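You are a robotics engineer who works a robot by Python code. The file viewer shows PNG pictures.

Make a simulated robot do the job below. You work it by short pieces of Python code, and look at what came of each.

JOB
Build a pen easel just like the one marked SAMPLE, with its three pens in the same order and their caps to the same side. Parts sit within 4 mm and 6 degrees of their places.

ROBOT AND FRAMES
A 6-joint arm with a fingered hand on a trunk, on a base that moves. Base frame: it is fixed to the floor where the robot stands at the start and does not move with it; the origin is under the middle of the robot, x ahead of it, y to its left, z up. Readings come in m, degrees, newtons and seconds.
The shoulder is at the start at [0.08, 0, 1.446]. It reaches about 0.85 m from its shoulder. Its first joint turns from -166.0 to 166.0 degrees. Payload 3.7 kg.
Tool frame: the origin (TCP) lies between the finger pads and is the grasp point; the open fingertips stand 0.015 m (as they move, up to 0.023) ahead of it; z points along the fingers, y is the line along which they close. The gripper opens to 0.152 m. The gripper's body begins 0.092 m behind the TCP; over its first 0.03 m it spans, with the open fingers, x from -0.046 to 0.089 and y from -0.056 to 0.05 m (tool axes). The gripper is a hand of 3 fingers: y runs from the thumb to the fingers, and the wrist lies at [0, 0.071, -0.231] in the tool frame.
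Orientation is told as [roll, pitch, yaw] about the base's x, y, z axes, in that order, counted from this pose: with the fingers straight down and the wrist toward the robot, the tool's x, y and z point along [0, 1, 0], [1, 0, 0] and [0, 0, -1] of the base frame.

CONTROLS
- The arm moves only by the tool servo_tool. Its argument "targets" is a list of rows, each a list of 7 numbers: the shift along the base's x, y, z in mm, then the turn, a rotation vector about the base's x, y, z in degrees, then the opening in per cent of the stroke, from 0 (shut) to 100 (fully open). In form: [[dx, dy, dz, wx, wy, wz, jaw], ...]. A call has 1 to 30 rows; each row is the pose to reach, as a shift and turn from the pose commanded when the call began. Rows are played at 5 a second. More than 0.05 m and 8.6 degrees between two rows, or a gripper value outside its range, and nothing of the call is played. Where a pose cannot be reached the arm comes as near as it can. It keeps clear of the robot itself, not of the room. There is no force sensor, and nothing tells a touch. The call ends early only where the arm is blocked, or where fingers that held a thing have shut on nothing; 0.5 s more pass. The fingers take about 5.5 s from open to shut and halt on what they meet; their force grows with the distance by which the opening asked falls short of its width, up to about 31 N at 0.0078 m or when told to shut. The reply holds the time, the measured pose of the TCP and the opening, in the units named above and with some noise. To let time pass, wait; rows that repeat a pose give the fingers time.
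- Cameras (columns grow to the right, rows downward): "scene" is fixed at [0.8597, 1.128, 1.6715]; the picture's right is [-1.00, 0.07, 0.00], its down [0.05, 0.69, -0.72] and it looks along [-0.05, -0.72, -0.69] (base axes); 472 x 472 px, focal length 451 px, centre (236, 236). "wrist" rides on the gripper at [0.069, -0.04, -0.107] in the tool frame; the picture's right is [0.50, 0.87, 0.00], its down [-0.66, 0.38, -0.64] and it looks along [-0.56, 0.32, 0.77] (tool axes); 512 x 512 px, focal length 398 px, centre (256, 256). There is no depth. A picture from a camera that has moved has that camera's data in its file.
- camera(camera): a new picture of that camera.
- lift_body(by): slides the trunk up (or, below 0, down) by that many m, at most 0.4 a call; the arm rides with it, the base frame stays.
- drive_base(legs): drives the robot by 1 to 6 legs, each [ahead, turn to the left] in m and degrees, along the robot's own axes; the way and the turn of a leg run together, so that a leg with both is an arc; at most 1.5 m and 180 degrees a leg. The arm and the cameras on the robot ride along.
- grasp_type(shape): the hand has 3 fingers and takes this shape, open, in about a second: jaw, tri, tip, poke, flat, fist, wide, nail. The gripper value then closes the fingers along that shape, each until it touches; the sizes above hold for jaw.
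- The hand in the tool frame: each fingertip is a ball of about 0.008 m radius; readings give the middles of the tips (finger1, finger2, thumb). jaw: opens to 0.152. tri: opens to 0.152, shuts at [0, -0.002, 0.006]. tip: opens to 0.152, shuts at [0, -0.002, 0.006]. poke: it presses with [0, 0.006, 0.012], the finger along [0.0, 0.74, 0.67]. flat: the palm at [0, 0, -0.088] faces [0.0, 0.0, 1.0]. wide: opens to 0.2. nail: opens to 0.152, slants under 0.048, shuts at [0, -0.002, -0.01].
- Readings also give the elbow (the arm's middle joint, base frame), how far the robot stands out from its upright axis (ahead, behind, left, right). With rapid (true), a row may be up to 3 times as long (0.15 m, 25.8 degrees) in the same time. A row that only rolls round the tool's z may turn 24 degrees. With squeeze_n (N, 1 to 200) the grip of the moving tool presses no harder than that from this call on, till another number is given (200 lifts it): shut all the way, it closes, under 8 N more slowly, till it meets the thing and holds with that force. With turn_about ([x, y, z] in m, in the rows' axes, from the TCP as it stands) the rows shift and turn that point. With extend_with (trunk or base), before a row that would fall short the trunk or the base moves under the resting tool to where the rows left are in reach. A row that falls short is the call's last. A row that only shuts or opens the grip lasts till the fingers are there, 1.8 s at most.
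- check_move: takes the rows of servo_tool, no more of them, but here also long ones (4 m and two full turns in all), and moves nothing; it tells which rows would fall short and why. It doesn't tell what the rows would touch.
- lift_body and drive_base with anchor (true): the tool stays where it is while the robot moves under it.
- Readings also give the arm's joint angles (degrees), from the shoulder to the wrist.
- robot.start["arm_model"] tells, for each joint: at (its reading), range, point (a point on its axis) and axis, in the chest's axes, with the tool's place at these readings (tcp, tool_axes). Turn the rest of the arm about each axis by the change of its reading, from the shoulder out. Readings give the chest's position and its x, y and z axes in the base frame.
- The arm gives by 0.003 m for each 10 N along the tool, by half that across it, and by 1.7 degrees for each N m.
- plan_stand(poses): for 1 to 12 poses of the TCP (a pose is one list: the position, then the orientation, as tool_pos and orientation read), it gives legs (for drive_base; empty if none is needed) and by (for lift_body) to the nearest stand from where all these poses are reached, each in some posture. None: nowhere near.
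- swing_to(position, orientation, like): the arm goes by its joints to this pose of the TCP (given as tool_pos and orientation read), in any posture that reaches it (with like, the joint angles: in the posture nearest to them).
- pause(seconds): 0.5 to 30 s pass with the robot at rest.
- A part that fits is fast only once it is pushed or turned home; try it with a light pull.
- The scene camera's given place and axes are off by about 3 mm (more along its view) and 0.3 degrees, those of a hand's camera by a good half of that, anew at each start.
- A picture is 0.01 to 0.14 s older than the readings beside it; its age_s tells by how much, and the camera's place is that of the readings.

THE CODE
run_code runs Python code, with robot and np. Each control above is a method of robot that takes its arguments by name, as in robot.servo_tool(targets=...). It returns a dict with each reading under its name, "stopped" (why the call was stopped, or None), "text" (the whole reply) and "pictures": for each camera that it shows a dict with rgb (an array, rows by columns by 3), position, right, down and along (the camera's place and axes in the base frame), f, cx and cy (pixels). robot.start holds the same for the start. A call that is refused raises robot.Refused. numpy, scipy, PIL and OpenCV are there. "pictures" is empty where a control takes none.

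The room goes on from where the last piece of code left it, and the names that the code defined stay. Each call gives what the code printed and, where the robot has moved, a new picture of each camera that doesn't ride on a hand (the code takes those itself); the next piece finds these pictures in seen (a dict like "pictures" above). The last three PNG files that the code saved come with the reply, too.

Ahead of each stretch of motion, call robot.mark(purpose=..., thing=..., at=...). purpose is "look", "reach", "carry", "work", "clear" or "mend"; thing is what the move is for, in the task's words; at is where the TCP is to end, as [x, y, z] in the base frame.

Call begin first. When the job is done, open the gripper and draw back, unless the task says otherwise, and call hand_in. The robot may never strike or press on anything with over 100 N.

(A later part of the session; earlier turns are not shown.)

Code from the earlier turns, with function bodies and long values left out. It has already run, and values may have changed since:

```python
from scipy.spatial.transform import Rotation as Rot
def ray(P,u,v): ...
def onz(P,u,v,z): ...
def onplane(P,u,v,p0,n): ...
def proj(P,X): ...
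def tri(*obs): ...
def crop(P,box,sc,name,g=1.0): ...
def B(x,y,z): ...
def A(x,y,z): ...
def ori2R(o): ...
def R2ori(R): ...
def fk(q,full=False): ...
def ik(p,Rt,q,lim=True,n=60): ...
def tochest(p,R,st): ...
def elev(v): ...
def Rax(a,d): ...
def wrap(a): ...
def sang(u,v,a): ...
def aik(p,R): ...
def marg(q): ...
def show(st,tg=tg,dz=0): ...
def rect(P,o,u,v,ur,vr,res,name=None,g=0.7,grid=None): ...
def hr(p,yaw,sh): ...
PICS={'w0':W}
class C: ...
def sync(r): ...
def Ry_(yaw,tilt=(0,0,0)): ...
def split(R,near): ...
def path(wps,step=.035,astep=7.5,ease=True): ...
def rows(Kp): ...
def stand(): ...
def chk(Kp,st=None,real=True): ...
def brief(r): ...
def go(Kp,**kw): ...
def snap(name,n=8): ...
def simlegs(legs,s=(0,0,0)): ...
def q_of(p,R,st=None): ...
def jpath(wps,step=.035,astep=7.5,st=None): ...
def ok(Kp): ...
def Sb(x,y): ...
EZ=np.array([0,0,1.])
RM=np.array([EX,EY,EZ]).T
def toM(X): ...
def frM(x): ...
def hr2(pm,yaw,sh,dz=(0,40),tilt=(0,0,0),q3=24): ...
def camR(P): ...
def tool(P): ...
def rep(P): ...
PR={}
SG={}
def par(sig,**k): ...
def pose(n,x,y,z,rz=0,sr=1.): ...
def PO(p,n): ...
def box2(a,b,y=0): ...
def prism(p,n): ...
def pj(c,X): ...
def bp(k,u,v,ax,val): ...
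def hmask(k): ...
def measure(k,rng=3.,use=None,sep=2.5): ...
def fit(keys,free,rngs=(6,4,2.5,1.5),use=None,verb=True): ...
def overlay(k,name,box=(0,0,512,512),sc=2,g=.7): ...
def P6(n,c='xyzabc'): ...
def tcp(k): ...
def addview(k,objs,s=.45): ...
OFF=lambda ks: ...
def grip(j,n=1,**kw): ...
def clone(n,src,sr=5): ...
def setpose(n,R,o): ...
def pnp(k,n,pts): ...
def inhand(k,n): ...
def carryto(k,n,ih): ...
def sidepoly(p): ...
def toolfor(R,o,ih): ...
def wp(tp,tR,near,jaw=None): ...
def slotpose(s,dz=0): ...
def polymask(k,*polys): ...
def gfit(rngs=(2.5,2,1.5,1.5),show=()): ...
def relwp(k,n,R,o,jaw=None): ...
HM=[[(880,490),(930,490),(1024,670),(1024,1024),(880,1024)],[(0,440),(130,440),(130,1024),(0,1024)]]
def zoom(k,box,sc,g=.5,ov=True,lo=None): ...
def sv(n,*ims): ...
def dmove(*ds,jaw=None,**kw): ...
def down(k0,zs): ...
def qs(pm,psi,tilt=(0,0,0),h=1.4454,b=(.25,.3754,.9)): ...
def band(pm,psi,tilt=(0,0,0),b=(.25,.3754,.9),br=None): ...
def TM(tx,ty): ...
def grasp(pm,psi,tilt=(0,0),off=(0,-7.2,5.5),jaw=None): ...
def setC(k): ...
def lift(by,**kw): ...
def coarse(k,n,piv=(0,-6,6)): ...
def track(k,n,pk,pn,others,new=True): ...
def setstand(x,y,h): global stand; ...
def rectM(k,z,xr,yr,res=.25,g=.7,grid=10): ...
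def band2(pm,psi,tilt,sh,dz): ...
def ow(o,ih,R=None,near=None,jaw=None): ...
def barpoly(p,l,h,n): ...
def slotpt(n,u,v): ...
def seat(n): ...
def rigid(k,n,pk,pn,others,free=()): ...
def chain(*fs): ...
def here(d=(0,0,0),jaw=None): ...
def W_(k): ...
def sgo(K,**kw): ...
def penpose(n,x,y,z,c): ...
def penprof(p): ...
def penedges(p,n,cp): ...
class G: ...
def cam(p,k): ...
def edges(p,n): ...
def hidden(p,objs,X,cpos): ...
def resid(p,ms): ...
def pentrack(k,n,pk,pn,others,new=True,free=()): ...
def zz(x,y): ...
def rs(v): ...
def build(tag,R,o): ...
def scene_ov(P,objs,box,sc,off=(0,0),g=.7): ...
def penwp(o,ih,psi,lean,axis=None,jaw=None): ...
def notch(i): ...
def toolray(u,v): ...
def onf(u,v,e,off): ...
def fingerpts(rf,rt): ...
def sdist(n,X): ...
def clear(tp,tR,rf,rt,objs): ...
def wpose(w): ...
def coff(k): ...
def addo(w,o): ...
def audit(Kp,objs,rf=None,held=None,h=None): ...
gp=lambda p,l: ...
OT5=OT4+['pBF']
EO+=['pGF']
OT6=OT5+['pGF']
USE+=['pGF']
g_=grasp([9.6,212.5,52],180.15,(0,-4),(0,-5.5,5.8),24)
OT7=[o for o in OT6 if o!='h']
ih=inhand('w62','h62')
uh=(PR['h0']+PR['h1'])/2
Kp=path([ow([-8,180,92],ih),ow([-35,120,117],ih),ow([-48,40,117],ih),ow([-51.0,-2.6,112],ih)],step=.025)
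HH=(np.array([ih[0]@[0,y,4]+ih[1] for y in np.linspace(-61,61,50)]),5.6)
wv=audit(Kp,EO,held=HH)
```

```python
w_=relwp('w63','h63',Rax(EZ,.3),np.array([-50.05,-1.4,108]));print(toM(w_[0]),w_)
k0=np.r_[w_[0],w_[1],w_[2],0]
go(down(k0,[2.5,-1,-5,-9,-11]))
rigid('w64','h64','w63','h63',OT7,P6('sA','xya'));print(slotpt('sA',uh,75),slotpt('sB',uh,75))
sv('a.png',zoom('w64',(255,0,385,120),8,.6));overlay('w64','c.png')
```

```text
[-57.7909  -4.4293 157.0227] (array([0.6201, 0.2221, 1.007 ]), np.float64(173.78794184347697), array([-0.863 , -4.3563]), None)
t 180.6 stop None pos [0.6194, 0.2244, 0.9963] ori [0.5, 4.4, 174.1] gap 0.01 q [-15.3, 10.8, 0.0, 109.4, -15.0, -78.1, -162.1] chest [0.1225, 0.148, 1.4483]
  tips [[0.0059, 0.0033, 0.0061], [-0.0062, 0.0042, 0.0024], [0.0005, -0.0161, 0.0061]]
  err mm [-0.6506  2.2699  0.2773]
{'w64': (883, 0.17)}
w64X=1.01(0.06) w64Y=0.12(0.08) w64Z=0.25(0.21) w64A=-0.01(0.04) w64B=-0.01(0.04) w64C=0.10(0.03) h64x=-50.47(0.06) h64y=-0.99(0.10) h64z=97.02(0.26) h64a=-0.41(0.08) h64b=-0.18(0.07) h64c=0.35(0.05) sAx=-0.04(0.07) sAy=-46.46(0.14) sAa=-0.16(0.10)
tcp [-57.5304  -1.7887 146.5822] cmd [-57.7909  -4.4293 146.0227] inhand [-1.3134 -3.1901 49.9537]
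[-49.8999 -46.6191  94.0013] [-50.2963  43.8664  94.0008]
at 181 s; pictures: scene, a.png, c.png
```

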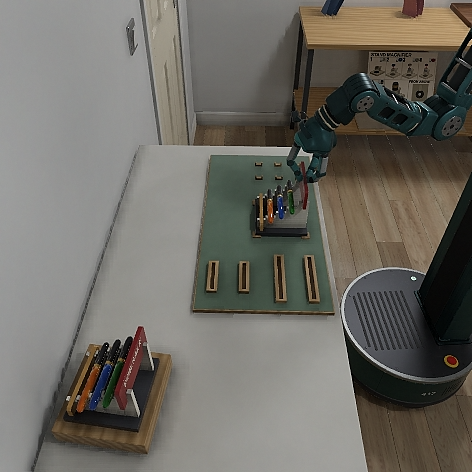

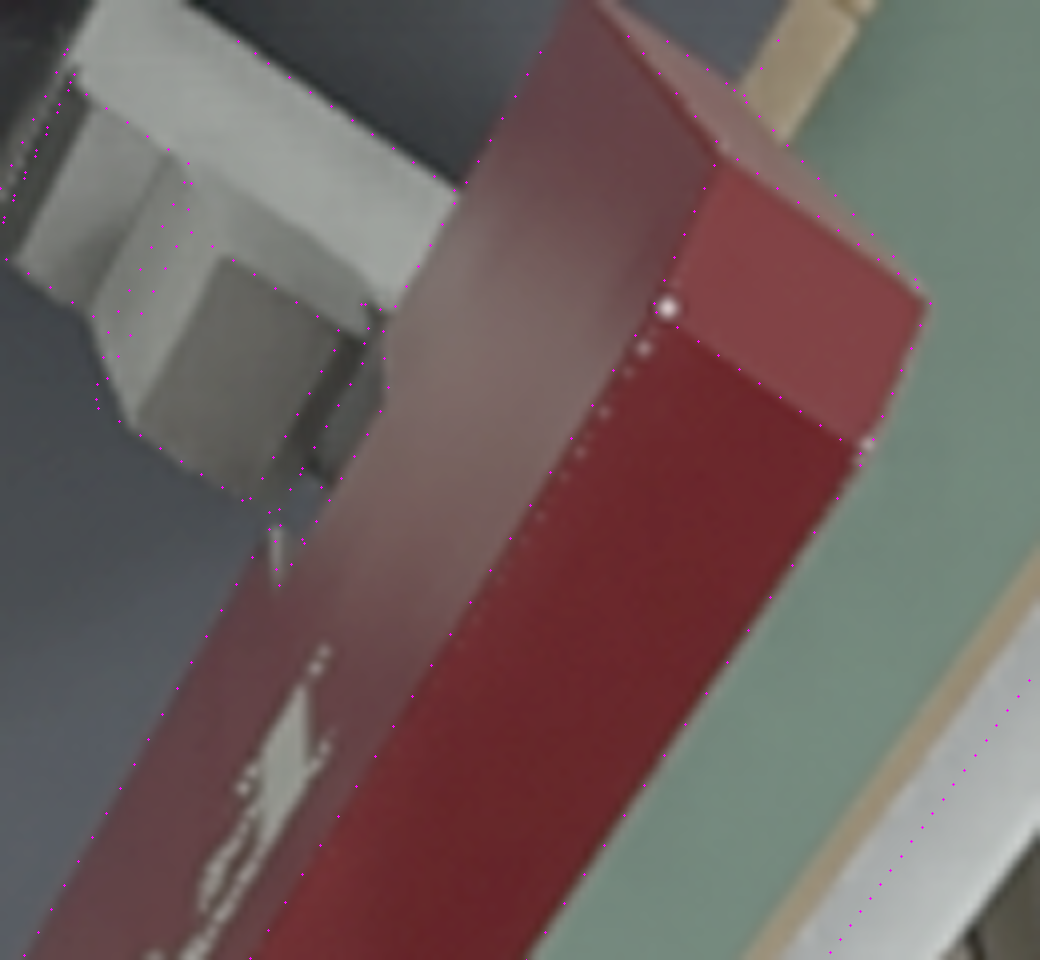

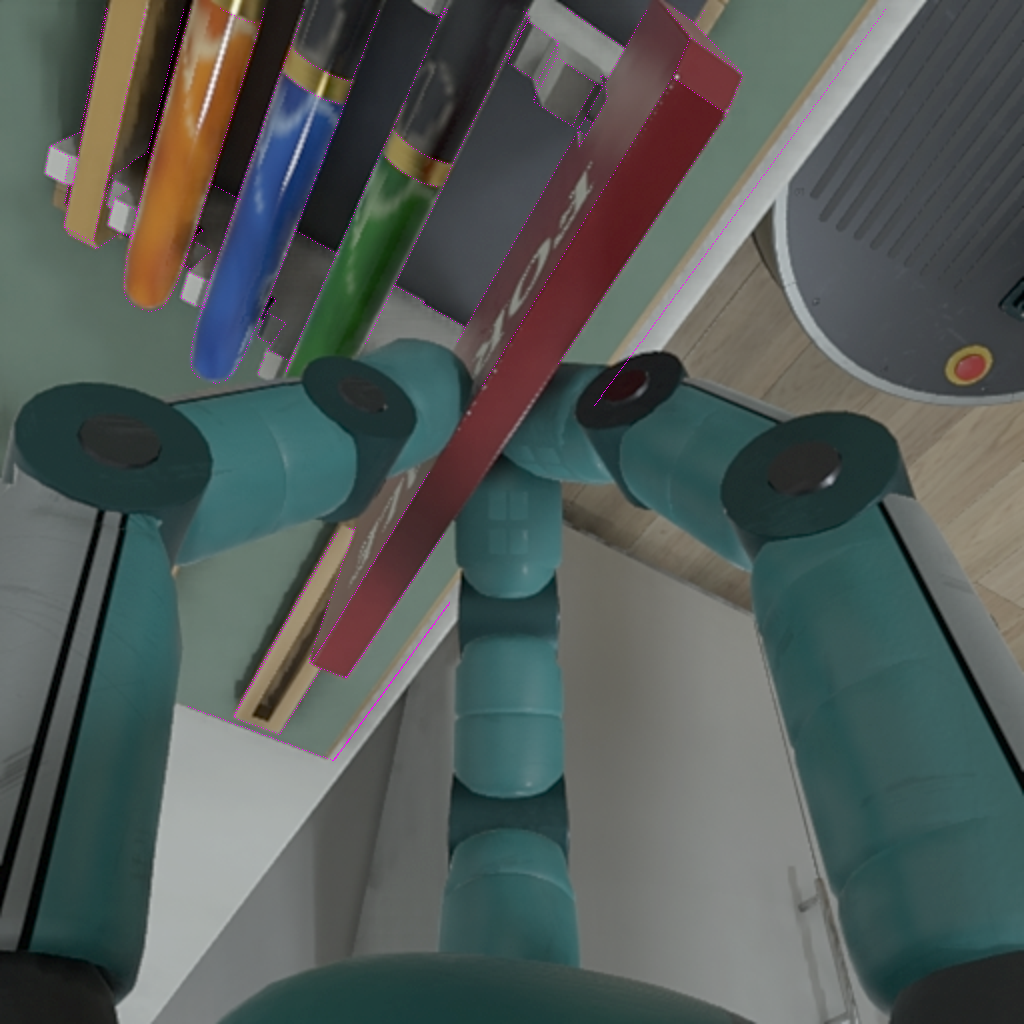

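```python
dmove((.4,-.45,-2),(.4,-.45,-5),(.4,-.45,-7),(.4,-.45,-9),(.4,-.45,-10.5))
rigid('w65','h65','w64','h64',OT7,P6('sA','xya'))
if PR['h65z']<87.8:
    robot.mark(purpose='work',thing='red FOR SALE sign of the easel',at=frM([-57.3,-2,127]).tolist())
    dz=77.3-PR['h65z']
    dmove((0,0,-3),(0,0,-6),(0,0,dz+.5),(0,0,dz-1),(0,0,dz-2.2))
    rigid('w66','h66','w65','h65',OT7,P6('sA','xya'));overlay('w66','c.png')
else:overlay('w65','c.png')
```

```text
t 181.8 stop None pos [0.6209, 0.223, 0.9851] ori [0.5, 4.3, 174.1] gap 0.01 q [-15.0, 10.2, 0.0, 107.6, -14.9, -75.8, -161.8] chest [0.1226, 0.148, 1.4483]
  tips [[0.0059, 0.0033, 0.0061], [-0.0062, 0.0042, 0.0024], [0.0005, -0.0161, 0.0061]]
  err mm [ 0.4944  1.3562 -0.4227]
{'w65': (838, 0.2)}
w65X=1.06(0.05) w65Y=0.66(0.07) w65Z=0.78(0.18) w65A=-0.04(0.04) w65B=-0.03(0.04) w65C=0.02(0.03) h65x=-49.74(0.06) h65y=-2.33(0.09) h65z=86.03(0.26) h65a=-0.37(0.09) h65b=0.02(0.07) h65c=0.22(0.04) sAx=-0.04(0.07) sAy=-46.11(0.14) sAa=0.27(0.11)
tcp [-56.6637  -3.1334 135.6208] cmd [-57.3909  -4.8793 135.5227] inhand [-1.3186 -3.0173 49.9671]
t 182.9 stop None pos [0.6205, 0.2228, 0.9774] ori [0.5, 4.5, 174.1] gap 0.01 q [-15.0, 9.7, 0.0, 106.2, -15.1, -73.8, -161.2] chest [0.1218, 0.148, 1.4484]
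  tips [[0.0059, 0.0033, 0.0061], [-0.0062, 0.0042, 0.0024], [0.0005, -0.0161, 0.0061]]
  err mm [0.0944 1.1562 2.8095]
{'w66': (863, 0.2)}
w66X=1.53(0.05) w66Y=0.19(0.06) w66Z=-0.20(0.15) w66A=0.08(0.04) w66B=-0.03(0.04) w66C=0.02(0.02) h66x=-49.73(0.06) h66y=-2.01(0.09) h66z=77.26(0.23) h66a=0.23(0.08) h66b=0.10(0.07) h66c=0.25(0.04) sAx=-0.00(0.06) sAy=-46.42(0.13) sAa=-0.12(0.10)
tcp [-56.5959  -3.291  126.6192] cmd [-57.3909  -4.8793 124.5905] inhand [-1.6914 -2.9147 49.7383]
at 183 s; pictures: scene, c.png
```

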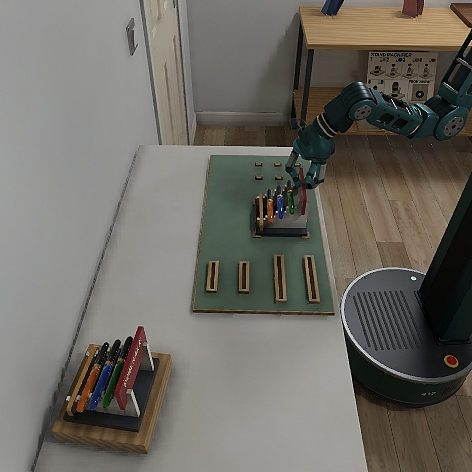

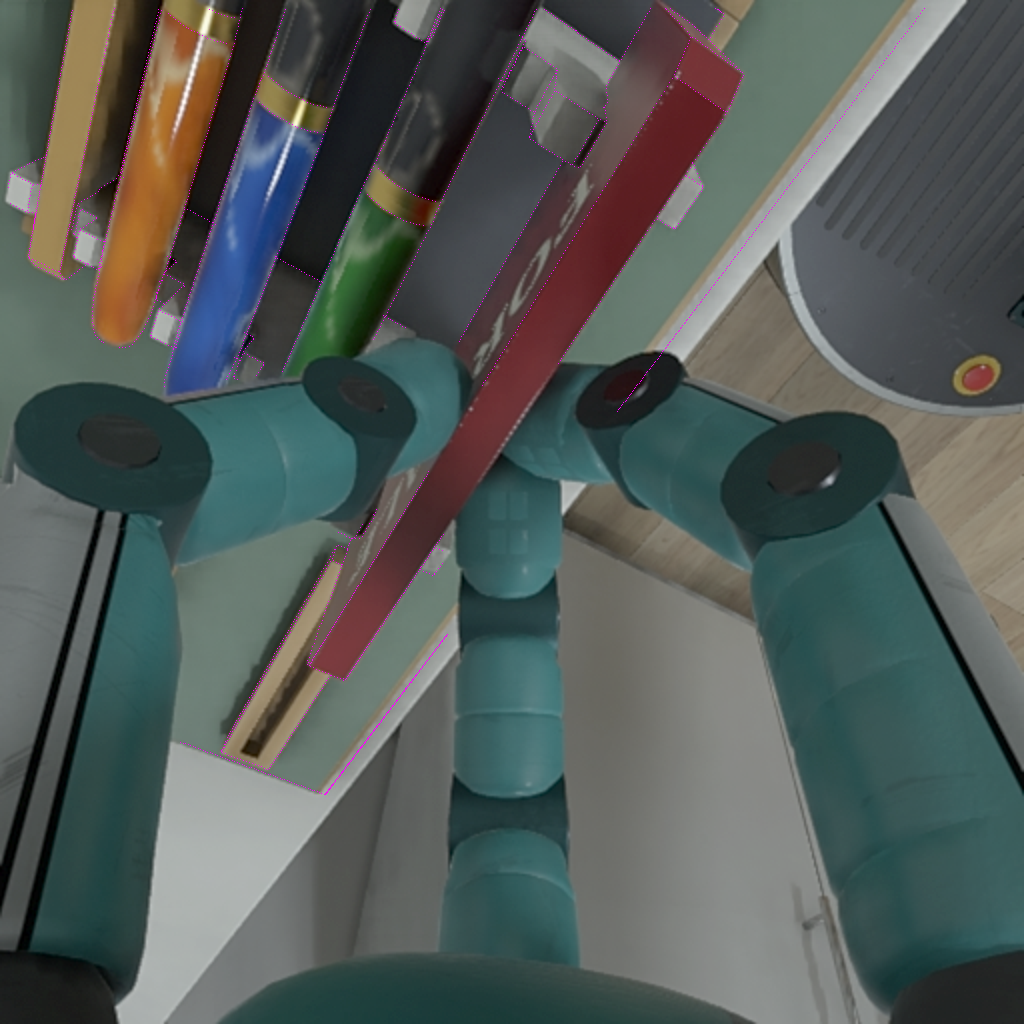

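```python
clone('hF','h66');EO+=['hF'];OT8=OT7+['hF'];USE+=['hF']
K0,K1=chain(lambda:np.array([here((0,0,1.8)),here((0,0,1.8),24)]),
  lambda:path([W_(here((0,0,38),36)),(frM([-70,-60,186]),152,None,70),(frM([-80,-105,190]),130,None,100)],step=.016,astep=5))
wv=audit(K1,EO);print(wv)
if wv[0]>1 and wv[1]>3:
    robot.mark(purpose='clear',thing='finished pen easel',at=K1[-1,:3].tolist())
    sgo(np.vstack([K0,K1]));snap('w67');addview('w67',OT8)
    fit(['w67'],OFF(['w67']),(6,4,3,2),USE)
    crop(PICS['w67'],(0,0,512,512),2,'b.png',.7);overlay('w67','c.png',(100,100,420,420),3.2)
```

```text
[-57.  -5. 134.] 174 [-1. -4.] marg 10.6 q3 107 hF 8.2
[-57.  -5. 149.] 174 [-1. -4.] marg 9.8 q3 110 hF 12.4
[-57.  -5. 164.] 174 [-1. -4.] marg 8.9 q3 112 hF 23.8
[-60. -15. 174.] 170 [-1. -3.] marg 10.6 q3 113 hF 34.0
[-62. -27. 179.] 165 [-0. -2.] marg 13.0 q3 114 hF 39.1
[-65. -39. 182.] 161 [-0. -1.] marg 15.3 q3 114 hF 42.4
[-68. -50. 184.] 156 [-0. -0.] marg 17.6 q3 115 hF 44.5
[-70. -61. 186.] 151 [0. 0.] marg 19.5 q3 115 hF 45.5
[-73. -72. 188.] 147 [0. 0.] marg 18.0 q3 115 hF 45.6
[-75. -82. 189.] 142 [0. 0.] marg 16.4 q3 116 hF 45.4
[-77. -92. 189.] 137 [0. 0.] marg 14.8 q3 116 hF 44.9
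[ -79. -101.  190.] 132 [0. 0.] marg 13.3 q3 116 hF 44.2
[ -80. -105.  190.] 130 [0. 0.] marg 12.5 q3 115 hF 43.9
(8.9, 8.2)
t 187.4 stop None pos [0.5874, 0.1265, 1.0397] ori [-0.2, -0.1, 130.3] gap 0.1278 q [-5.8, 14.8, 0.0, 115.7, -32.5, -102.5, -140.2] chest [0.1224, 0.1478, 1.4483]
  tips [[0.0647, 0.0378, 0.007], [-0.0658, 0.038, 0.0066], [0.0003, -0.0758, 0.0073]]
  err mm [-0.9045  2.3489 -0.3   ]
{'w67': (861, 0.19)}
w67X=1.78(0.07) w67Y=-0.64(0.10) w67Z=-0.02(0.17) w67A=-0.08(0.03) w67B=0.03(0.03) w67C=0.09(0.02)
at 188 s; pictures: scene, b.png, c.png
```

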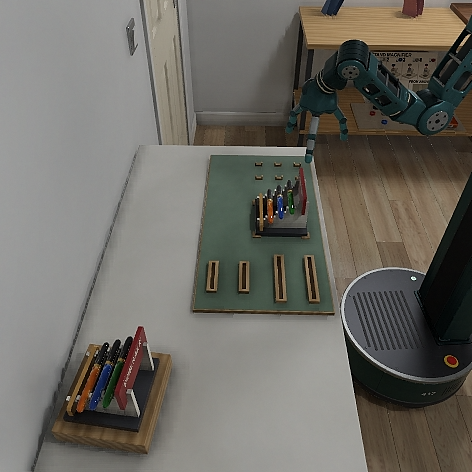

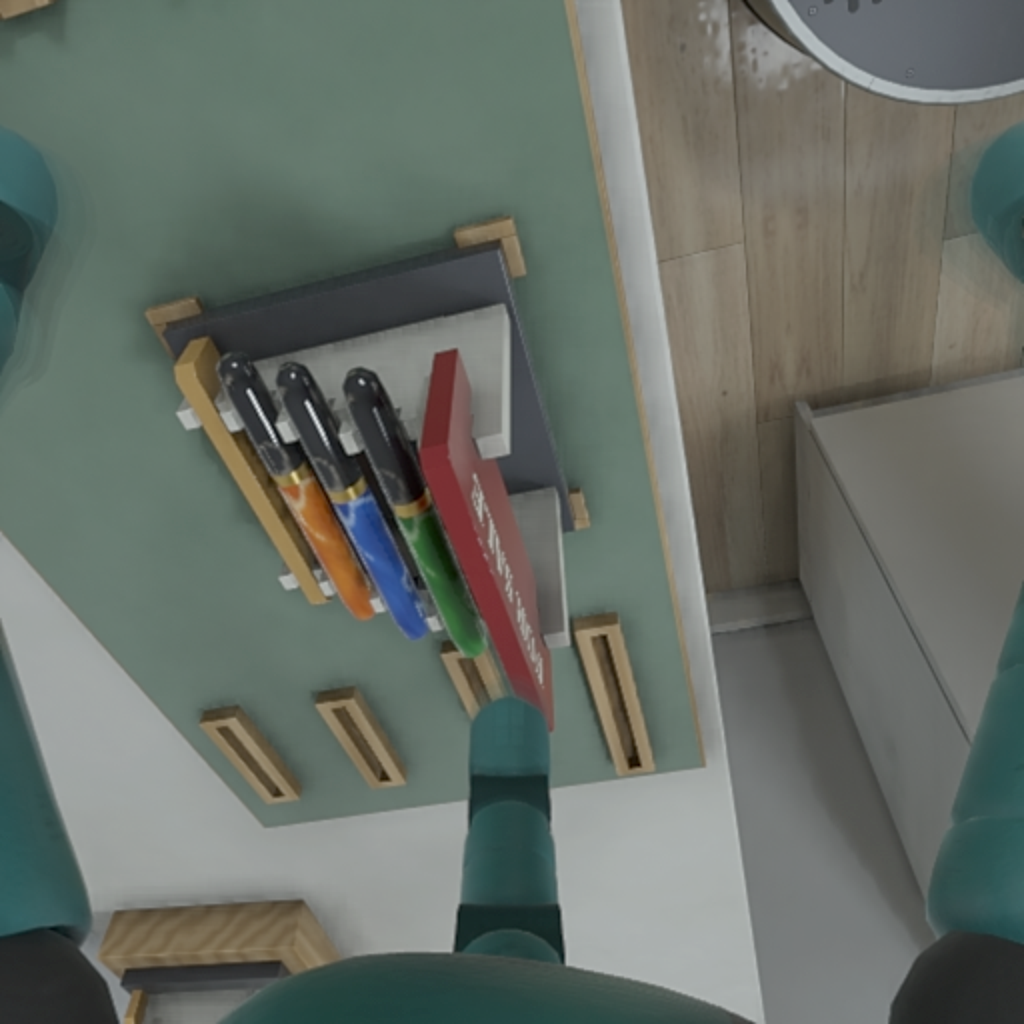

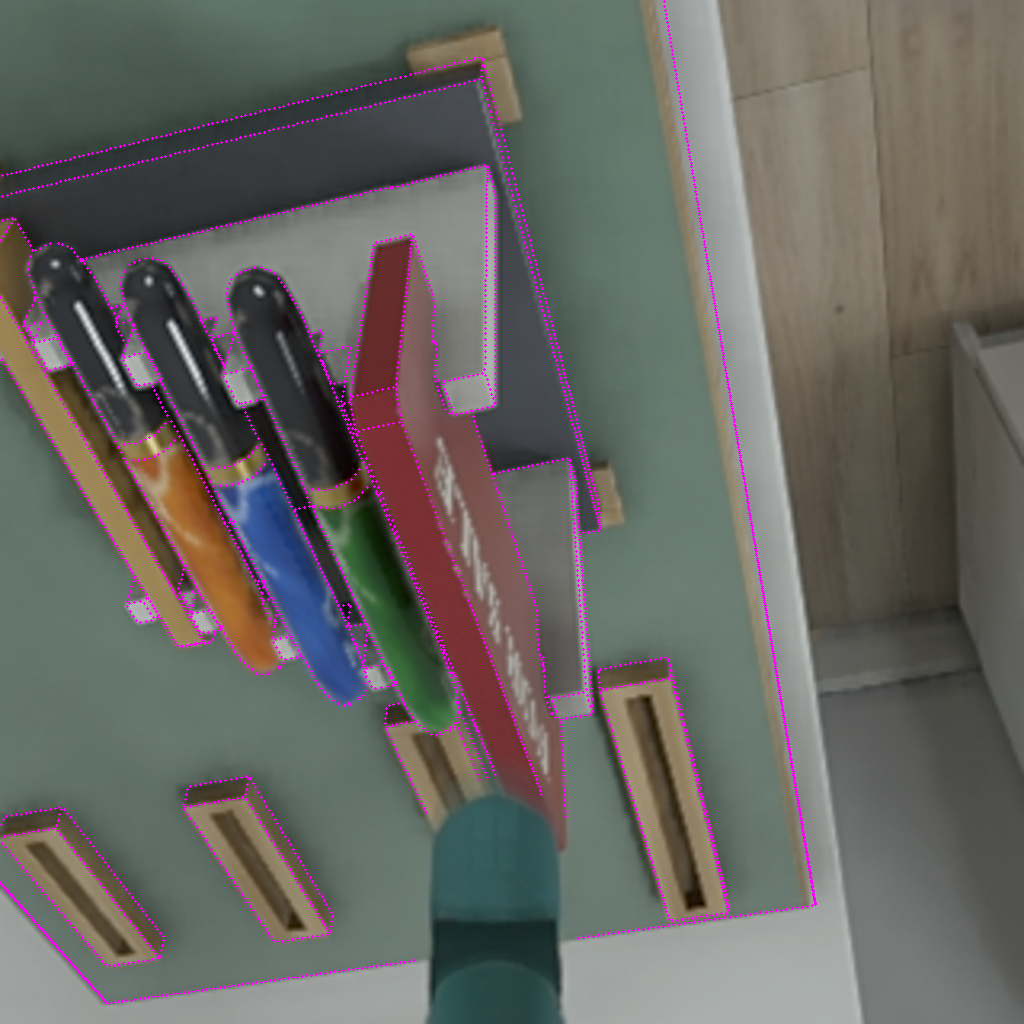

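```python
snap('w68');addview('w68',OT8);fit(['w68'],OFF(['w68']),(6,4,3,2),USE,verb=False)
for n in('rF','hF','pOF','pBF','pGF'):
    clone(n,n,1.0);SG[n+'z']=(PR[n+'z'],.5)
fit(['w68'],OFF(['w68'])+P6('b','xyc')+P6('sA')+P6('sB')+P6('rF')+P6('hF')+sum([P6(n,'xyzac') for n in('pOF','pBF','pGF')],[]),(3,2,1.5),USE,verb=False)
Rb_,ob=PO(PR,'b');print('base',ob,PR['bc'])
for n,x in(('sA',(0,-45,.4)),('sB',(0,45,.4)),('rF',(53,0,2.2)),('hF',(-50,0,58.7)),('pOF',(30,0,33.6)),('pBF',(4,0,49.6)),('pGF',(-22,0,65.6))):
    R,o=PO(PR,n);M=Rb_.T@R
    ang=np.degrees(np.arccos(np.clip(M[1,1],-1,1))) if n[0]=='p' else np.degrees(Rot.from_matrix(M).magnitude())
    print(n,'off mm',(Rb_.T@(o-ob)-x).round(1),'deg',round(ang,1))
Kp=path([(frM([-105,-175,215]),132,None,100)],step=.025);wv=audit(Kp,EO)
if wv[0]>1:
    robot.mark(purpose='clear',thing='finished pen easel',at=Kp[-1,:3].tolist());sgo(Kp)
SF=robot.camera(camera='scene')['pictures']['scene']
crop(SF,(235,155,325,245),10,'a.png',.7);crop(SF,(40,310,190,465),6,'b.png',.7)
```

```text
base [-0.7086 -1.3682 18.5714] 0.048671606629317764
sA off mm [-0.2 -0.1  0. ] deg 0.2
sB off mm [-0.   0.5  0. ] deg 0.5
rF off mm [-0.3  0.1  0.1] deg 0.8
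hF off mm [ 0.1 -0.1 -0.2] deg 0.2
pOF off mm [-0.3 -1.1  0.3] deg 0.2
pBF off mm [ 0.1 -0.   0.2] deg 0.2
pGF off mm [-0.1 -0.5  0.6] deg 0.3
[ -83. -114.  193.] 130 [0. 0.] marg 12.3 q3 117 hF 47.5
[ -89. -131.  199.] 131 [0. 0.] marg 11.8 q3 120 hF 55.1
[ -96. -149.  206.] 131 [0. 0.] marg 11.4 q3 122 hF 63.2
[-102. -166.  212.] 132 [0. 0.] marg 10.9 q3 124 hF 74.3
[-105. -175.  215.] 132 [0. 0.] marg 10.6 q3 125 hF 80.9
t 189.2 stop None pos [0.5564, 0.0597, 1.0641] ori [-0.2, 0.1, 132.0] gap 0.1507 q [6.3, 12.6, 0.0, 125.7, -25.9, -104.3, -152.8] chest [0.1224, 0.1478, 1.4483]
  tips [[0.0736, 0.0417, 0.0055], [-0.073, 0.0419, 0.0062], [-0.0006, -0.0838, 0.0055]]
  err mm [-0.3104  2.8305 -0.9   ]
at 189 s; pictures: scene, a.png, b.png
```

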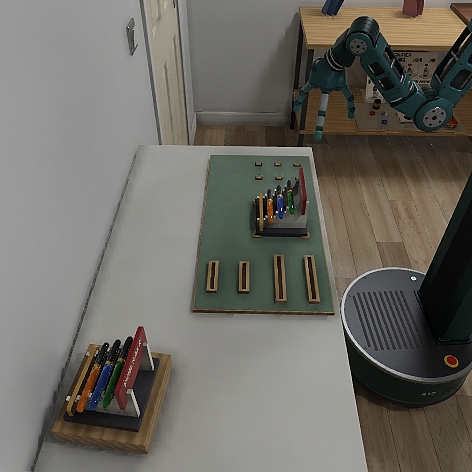

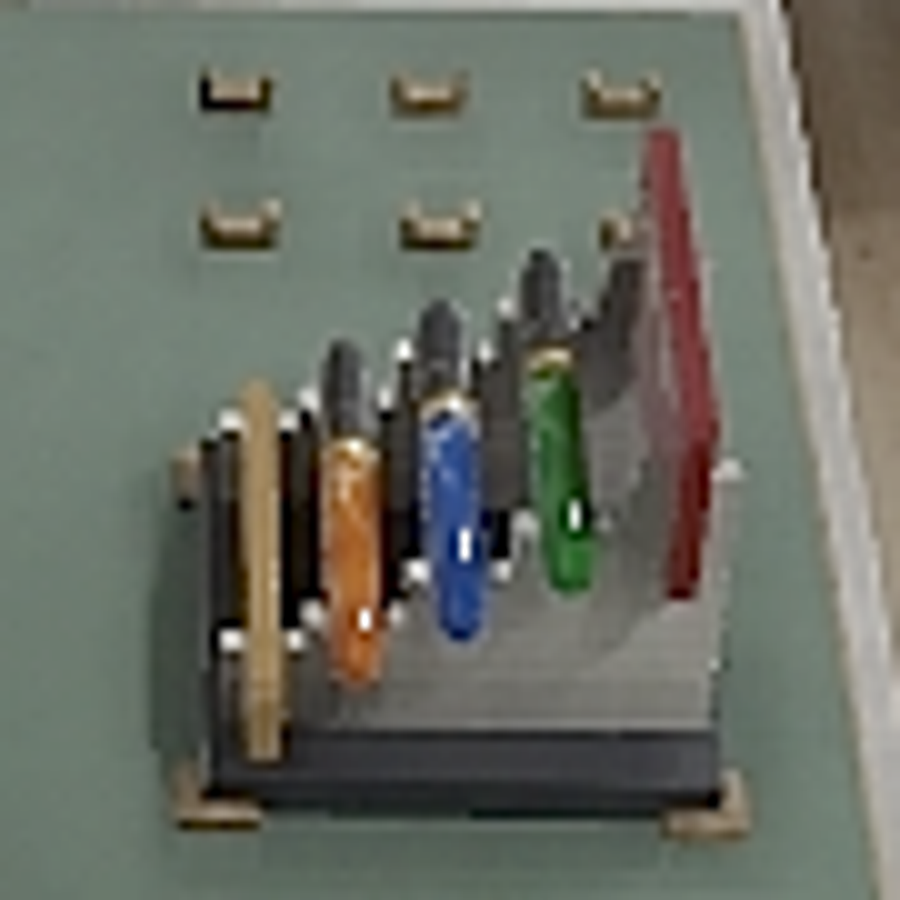

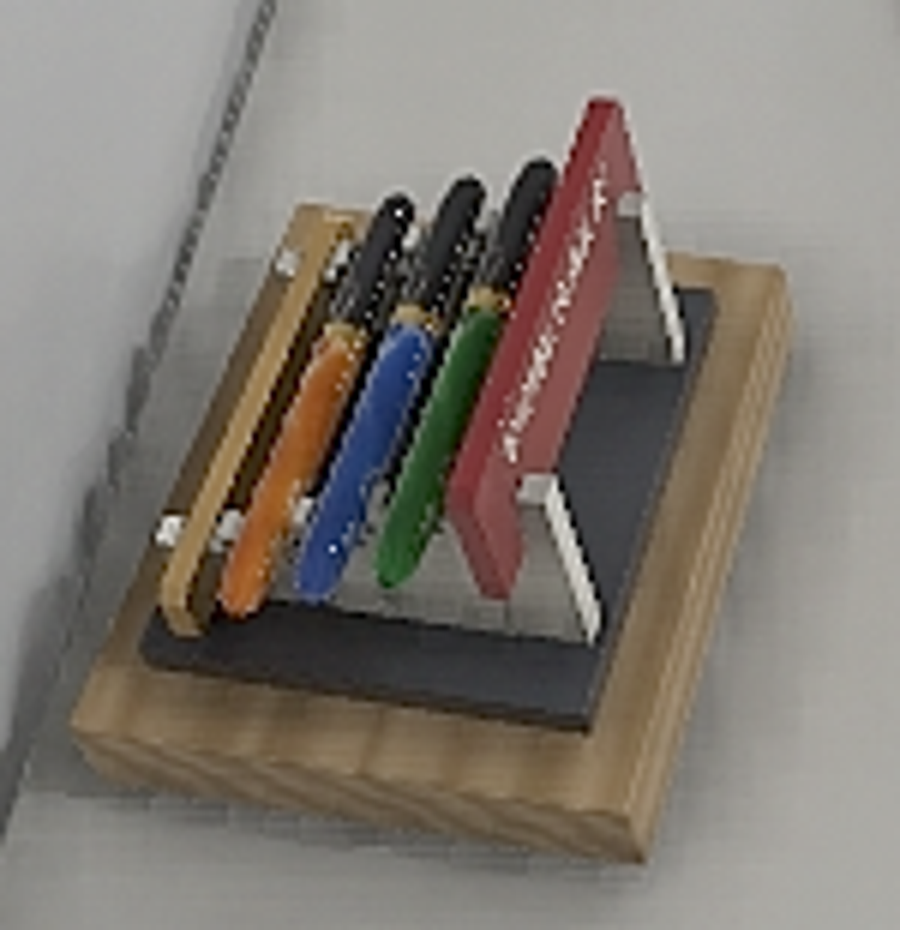

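Request:
hand_in()

```text
Handed in.
```

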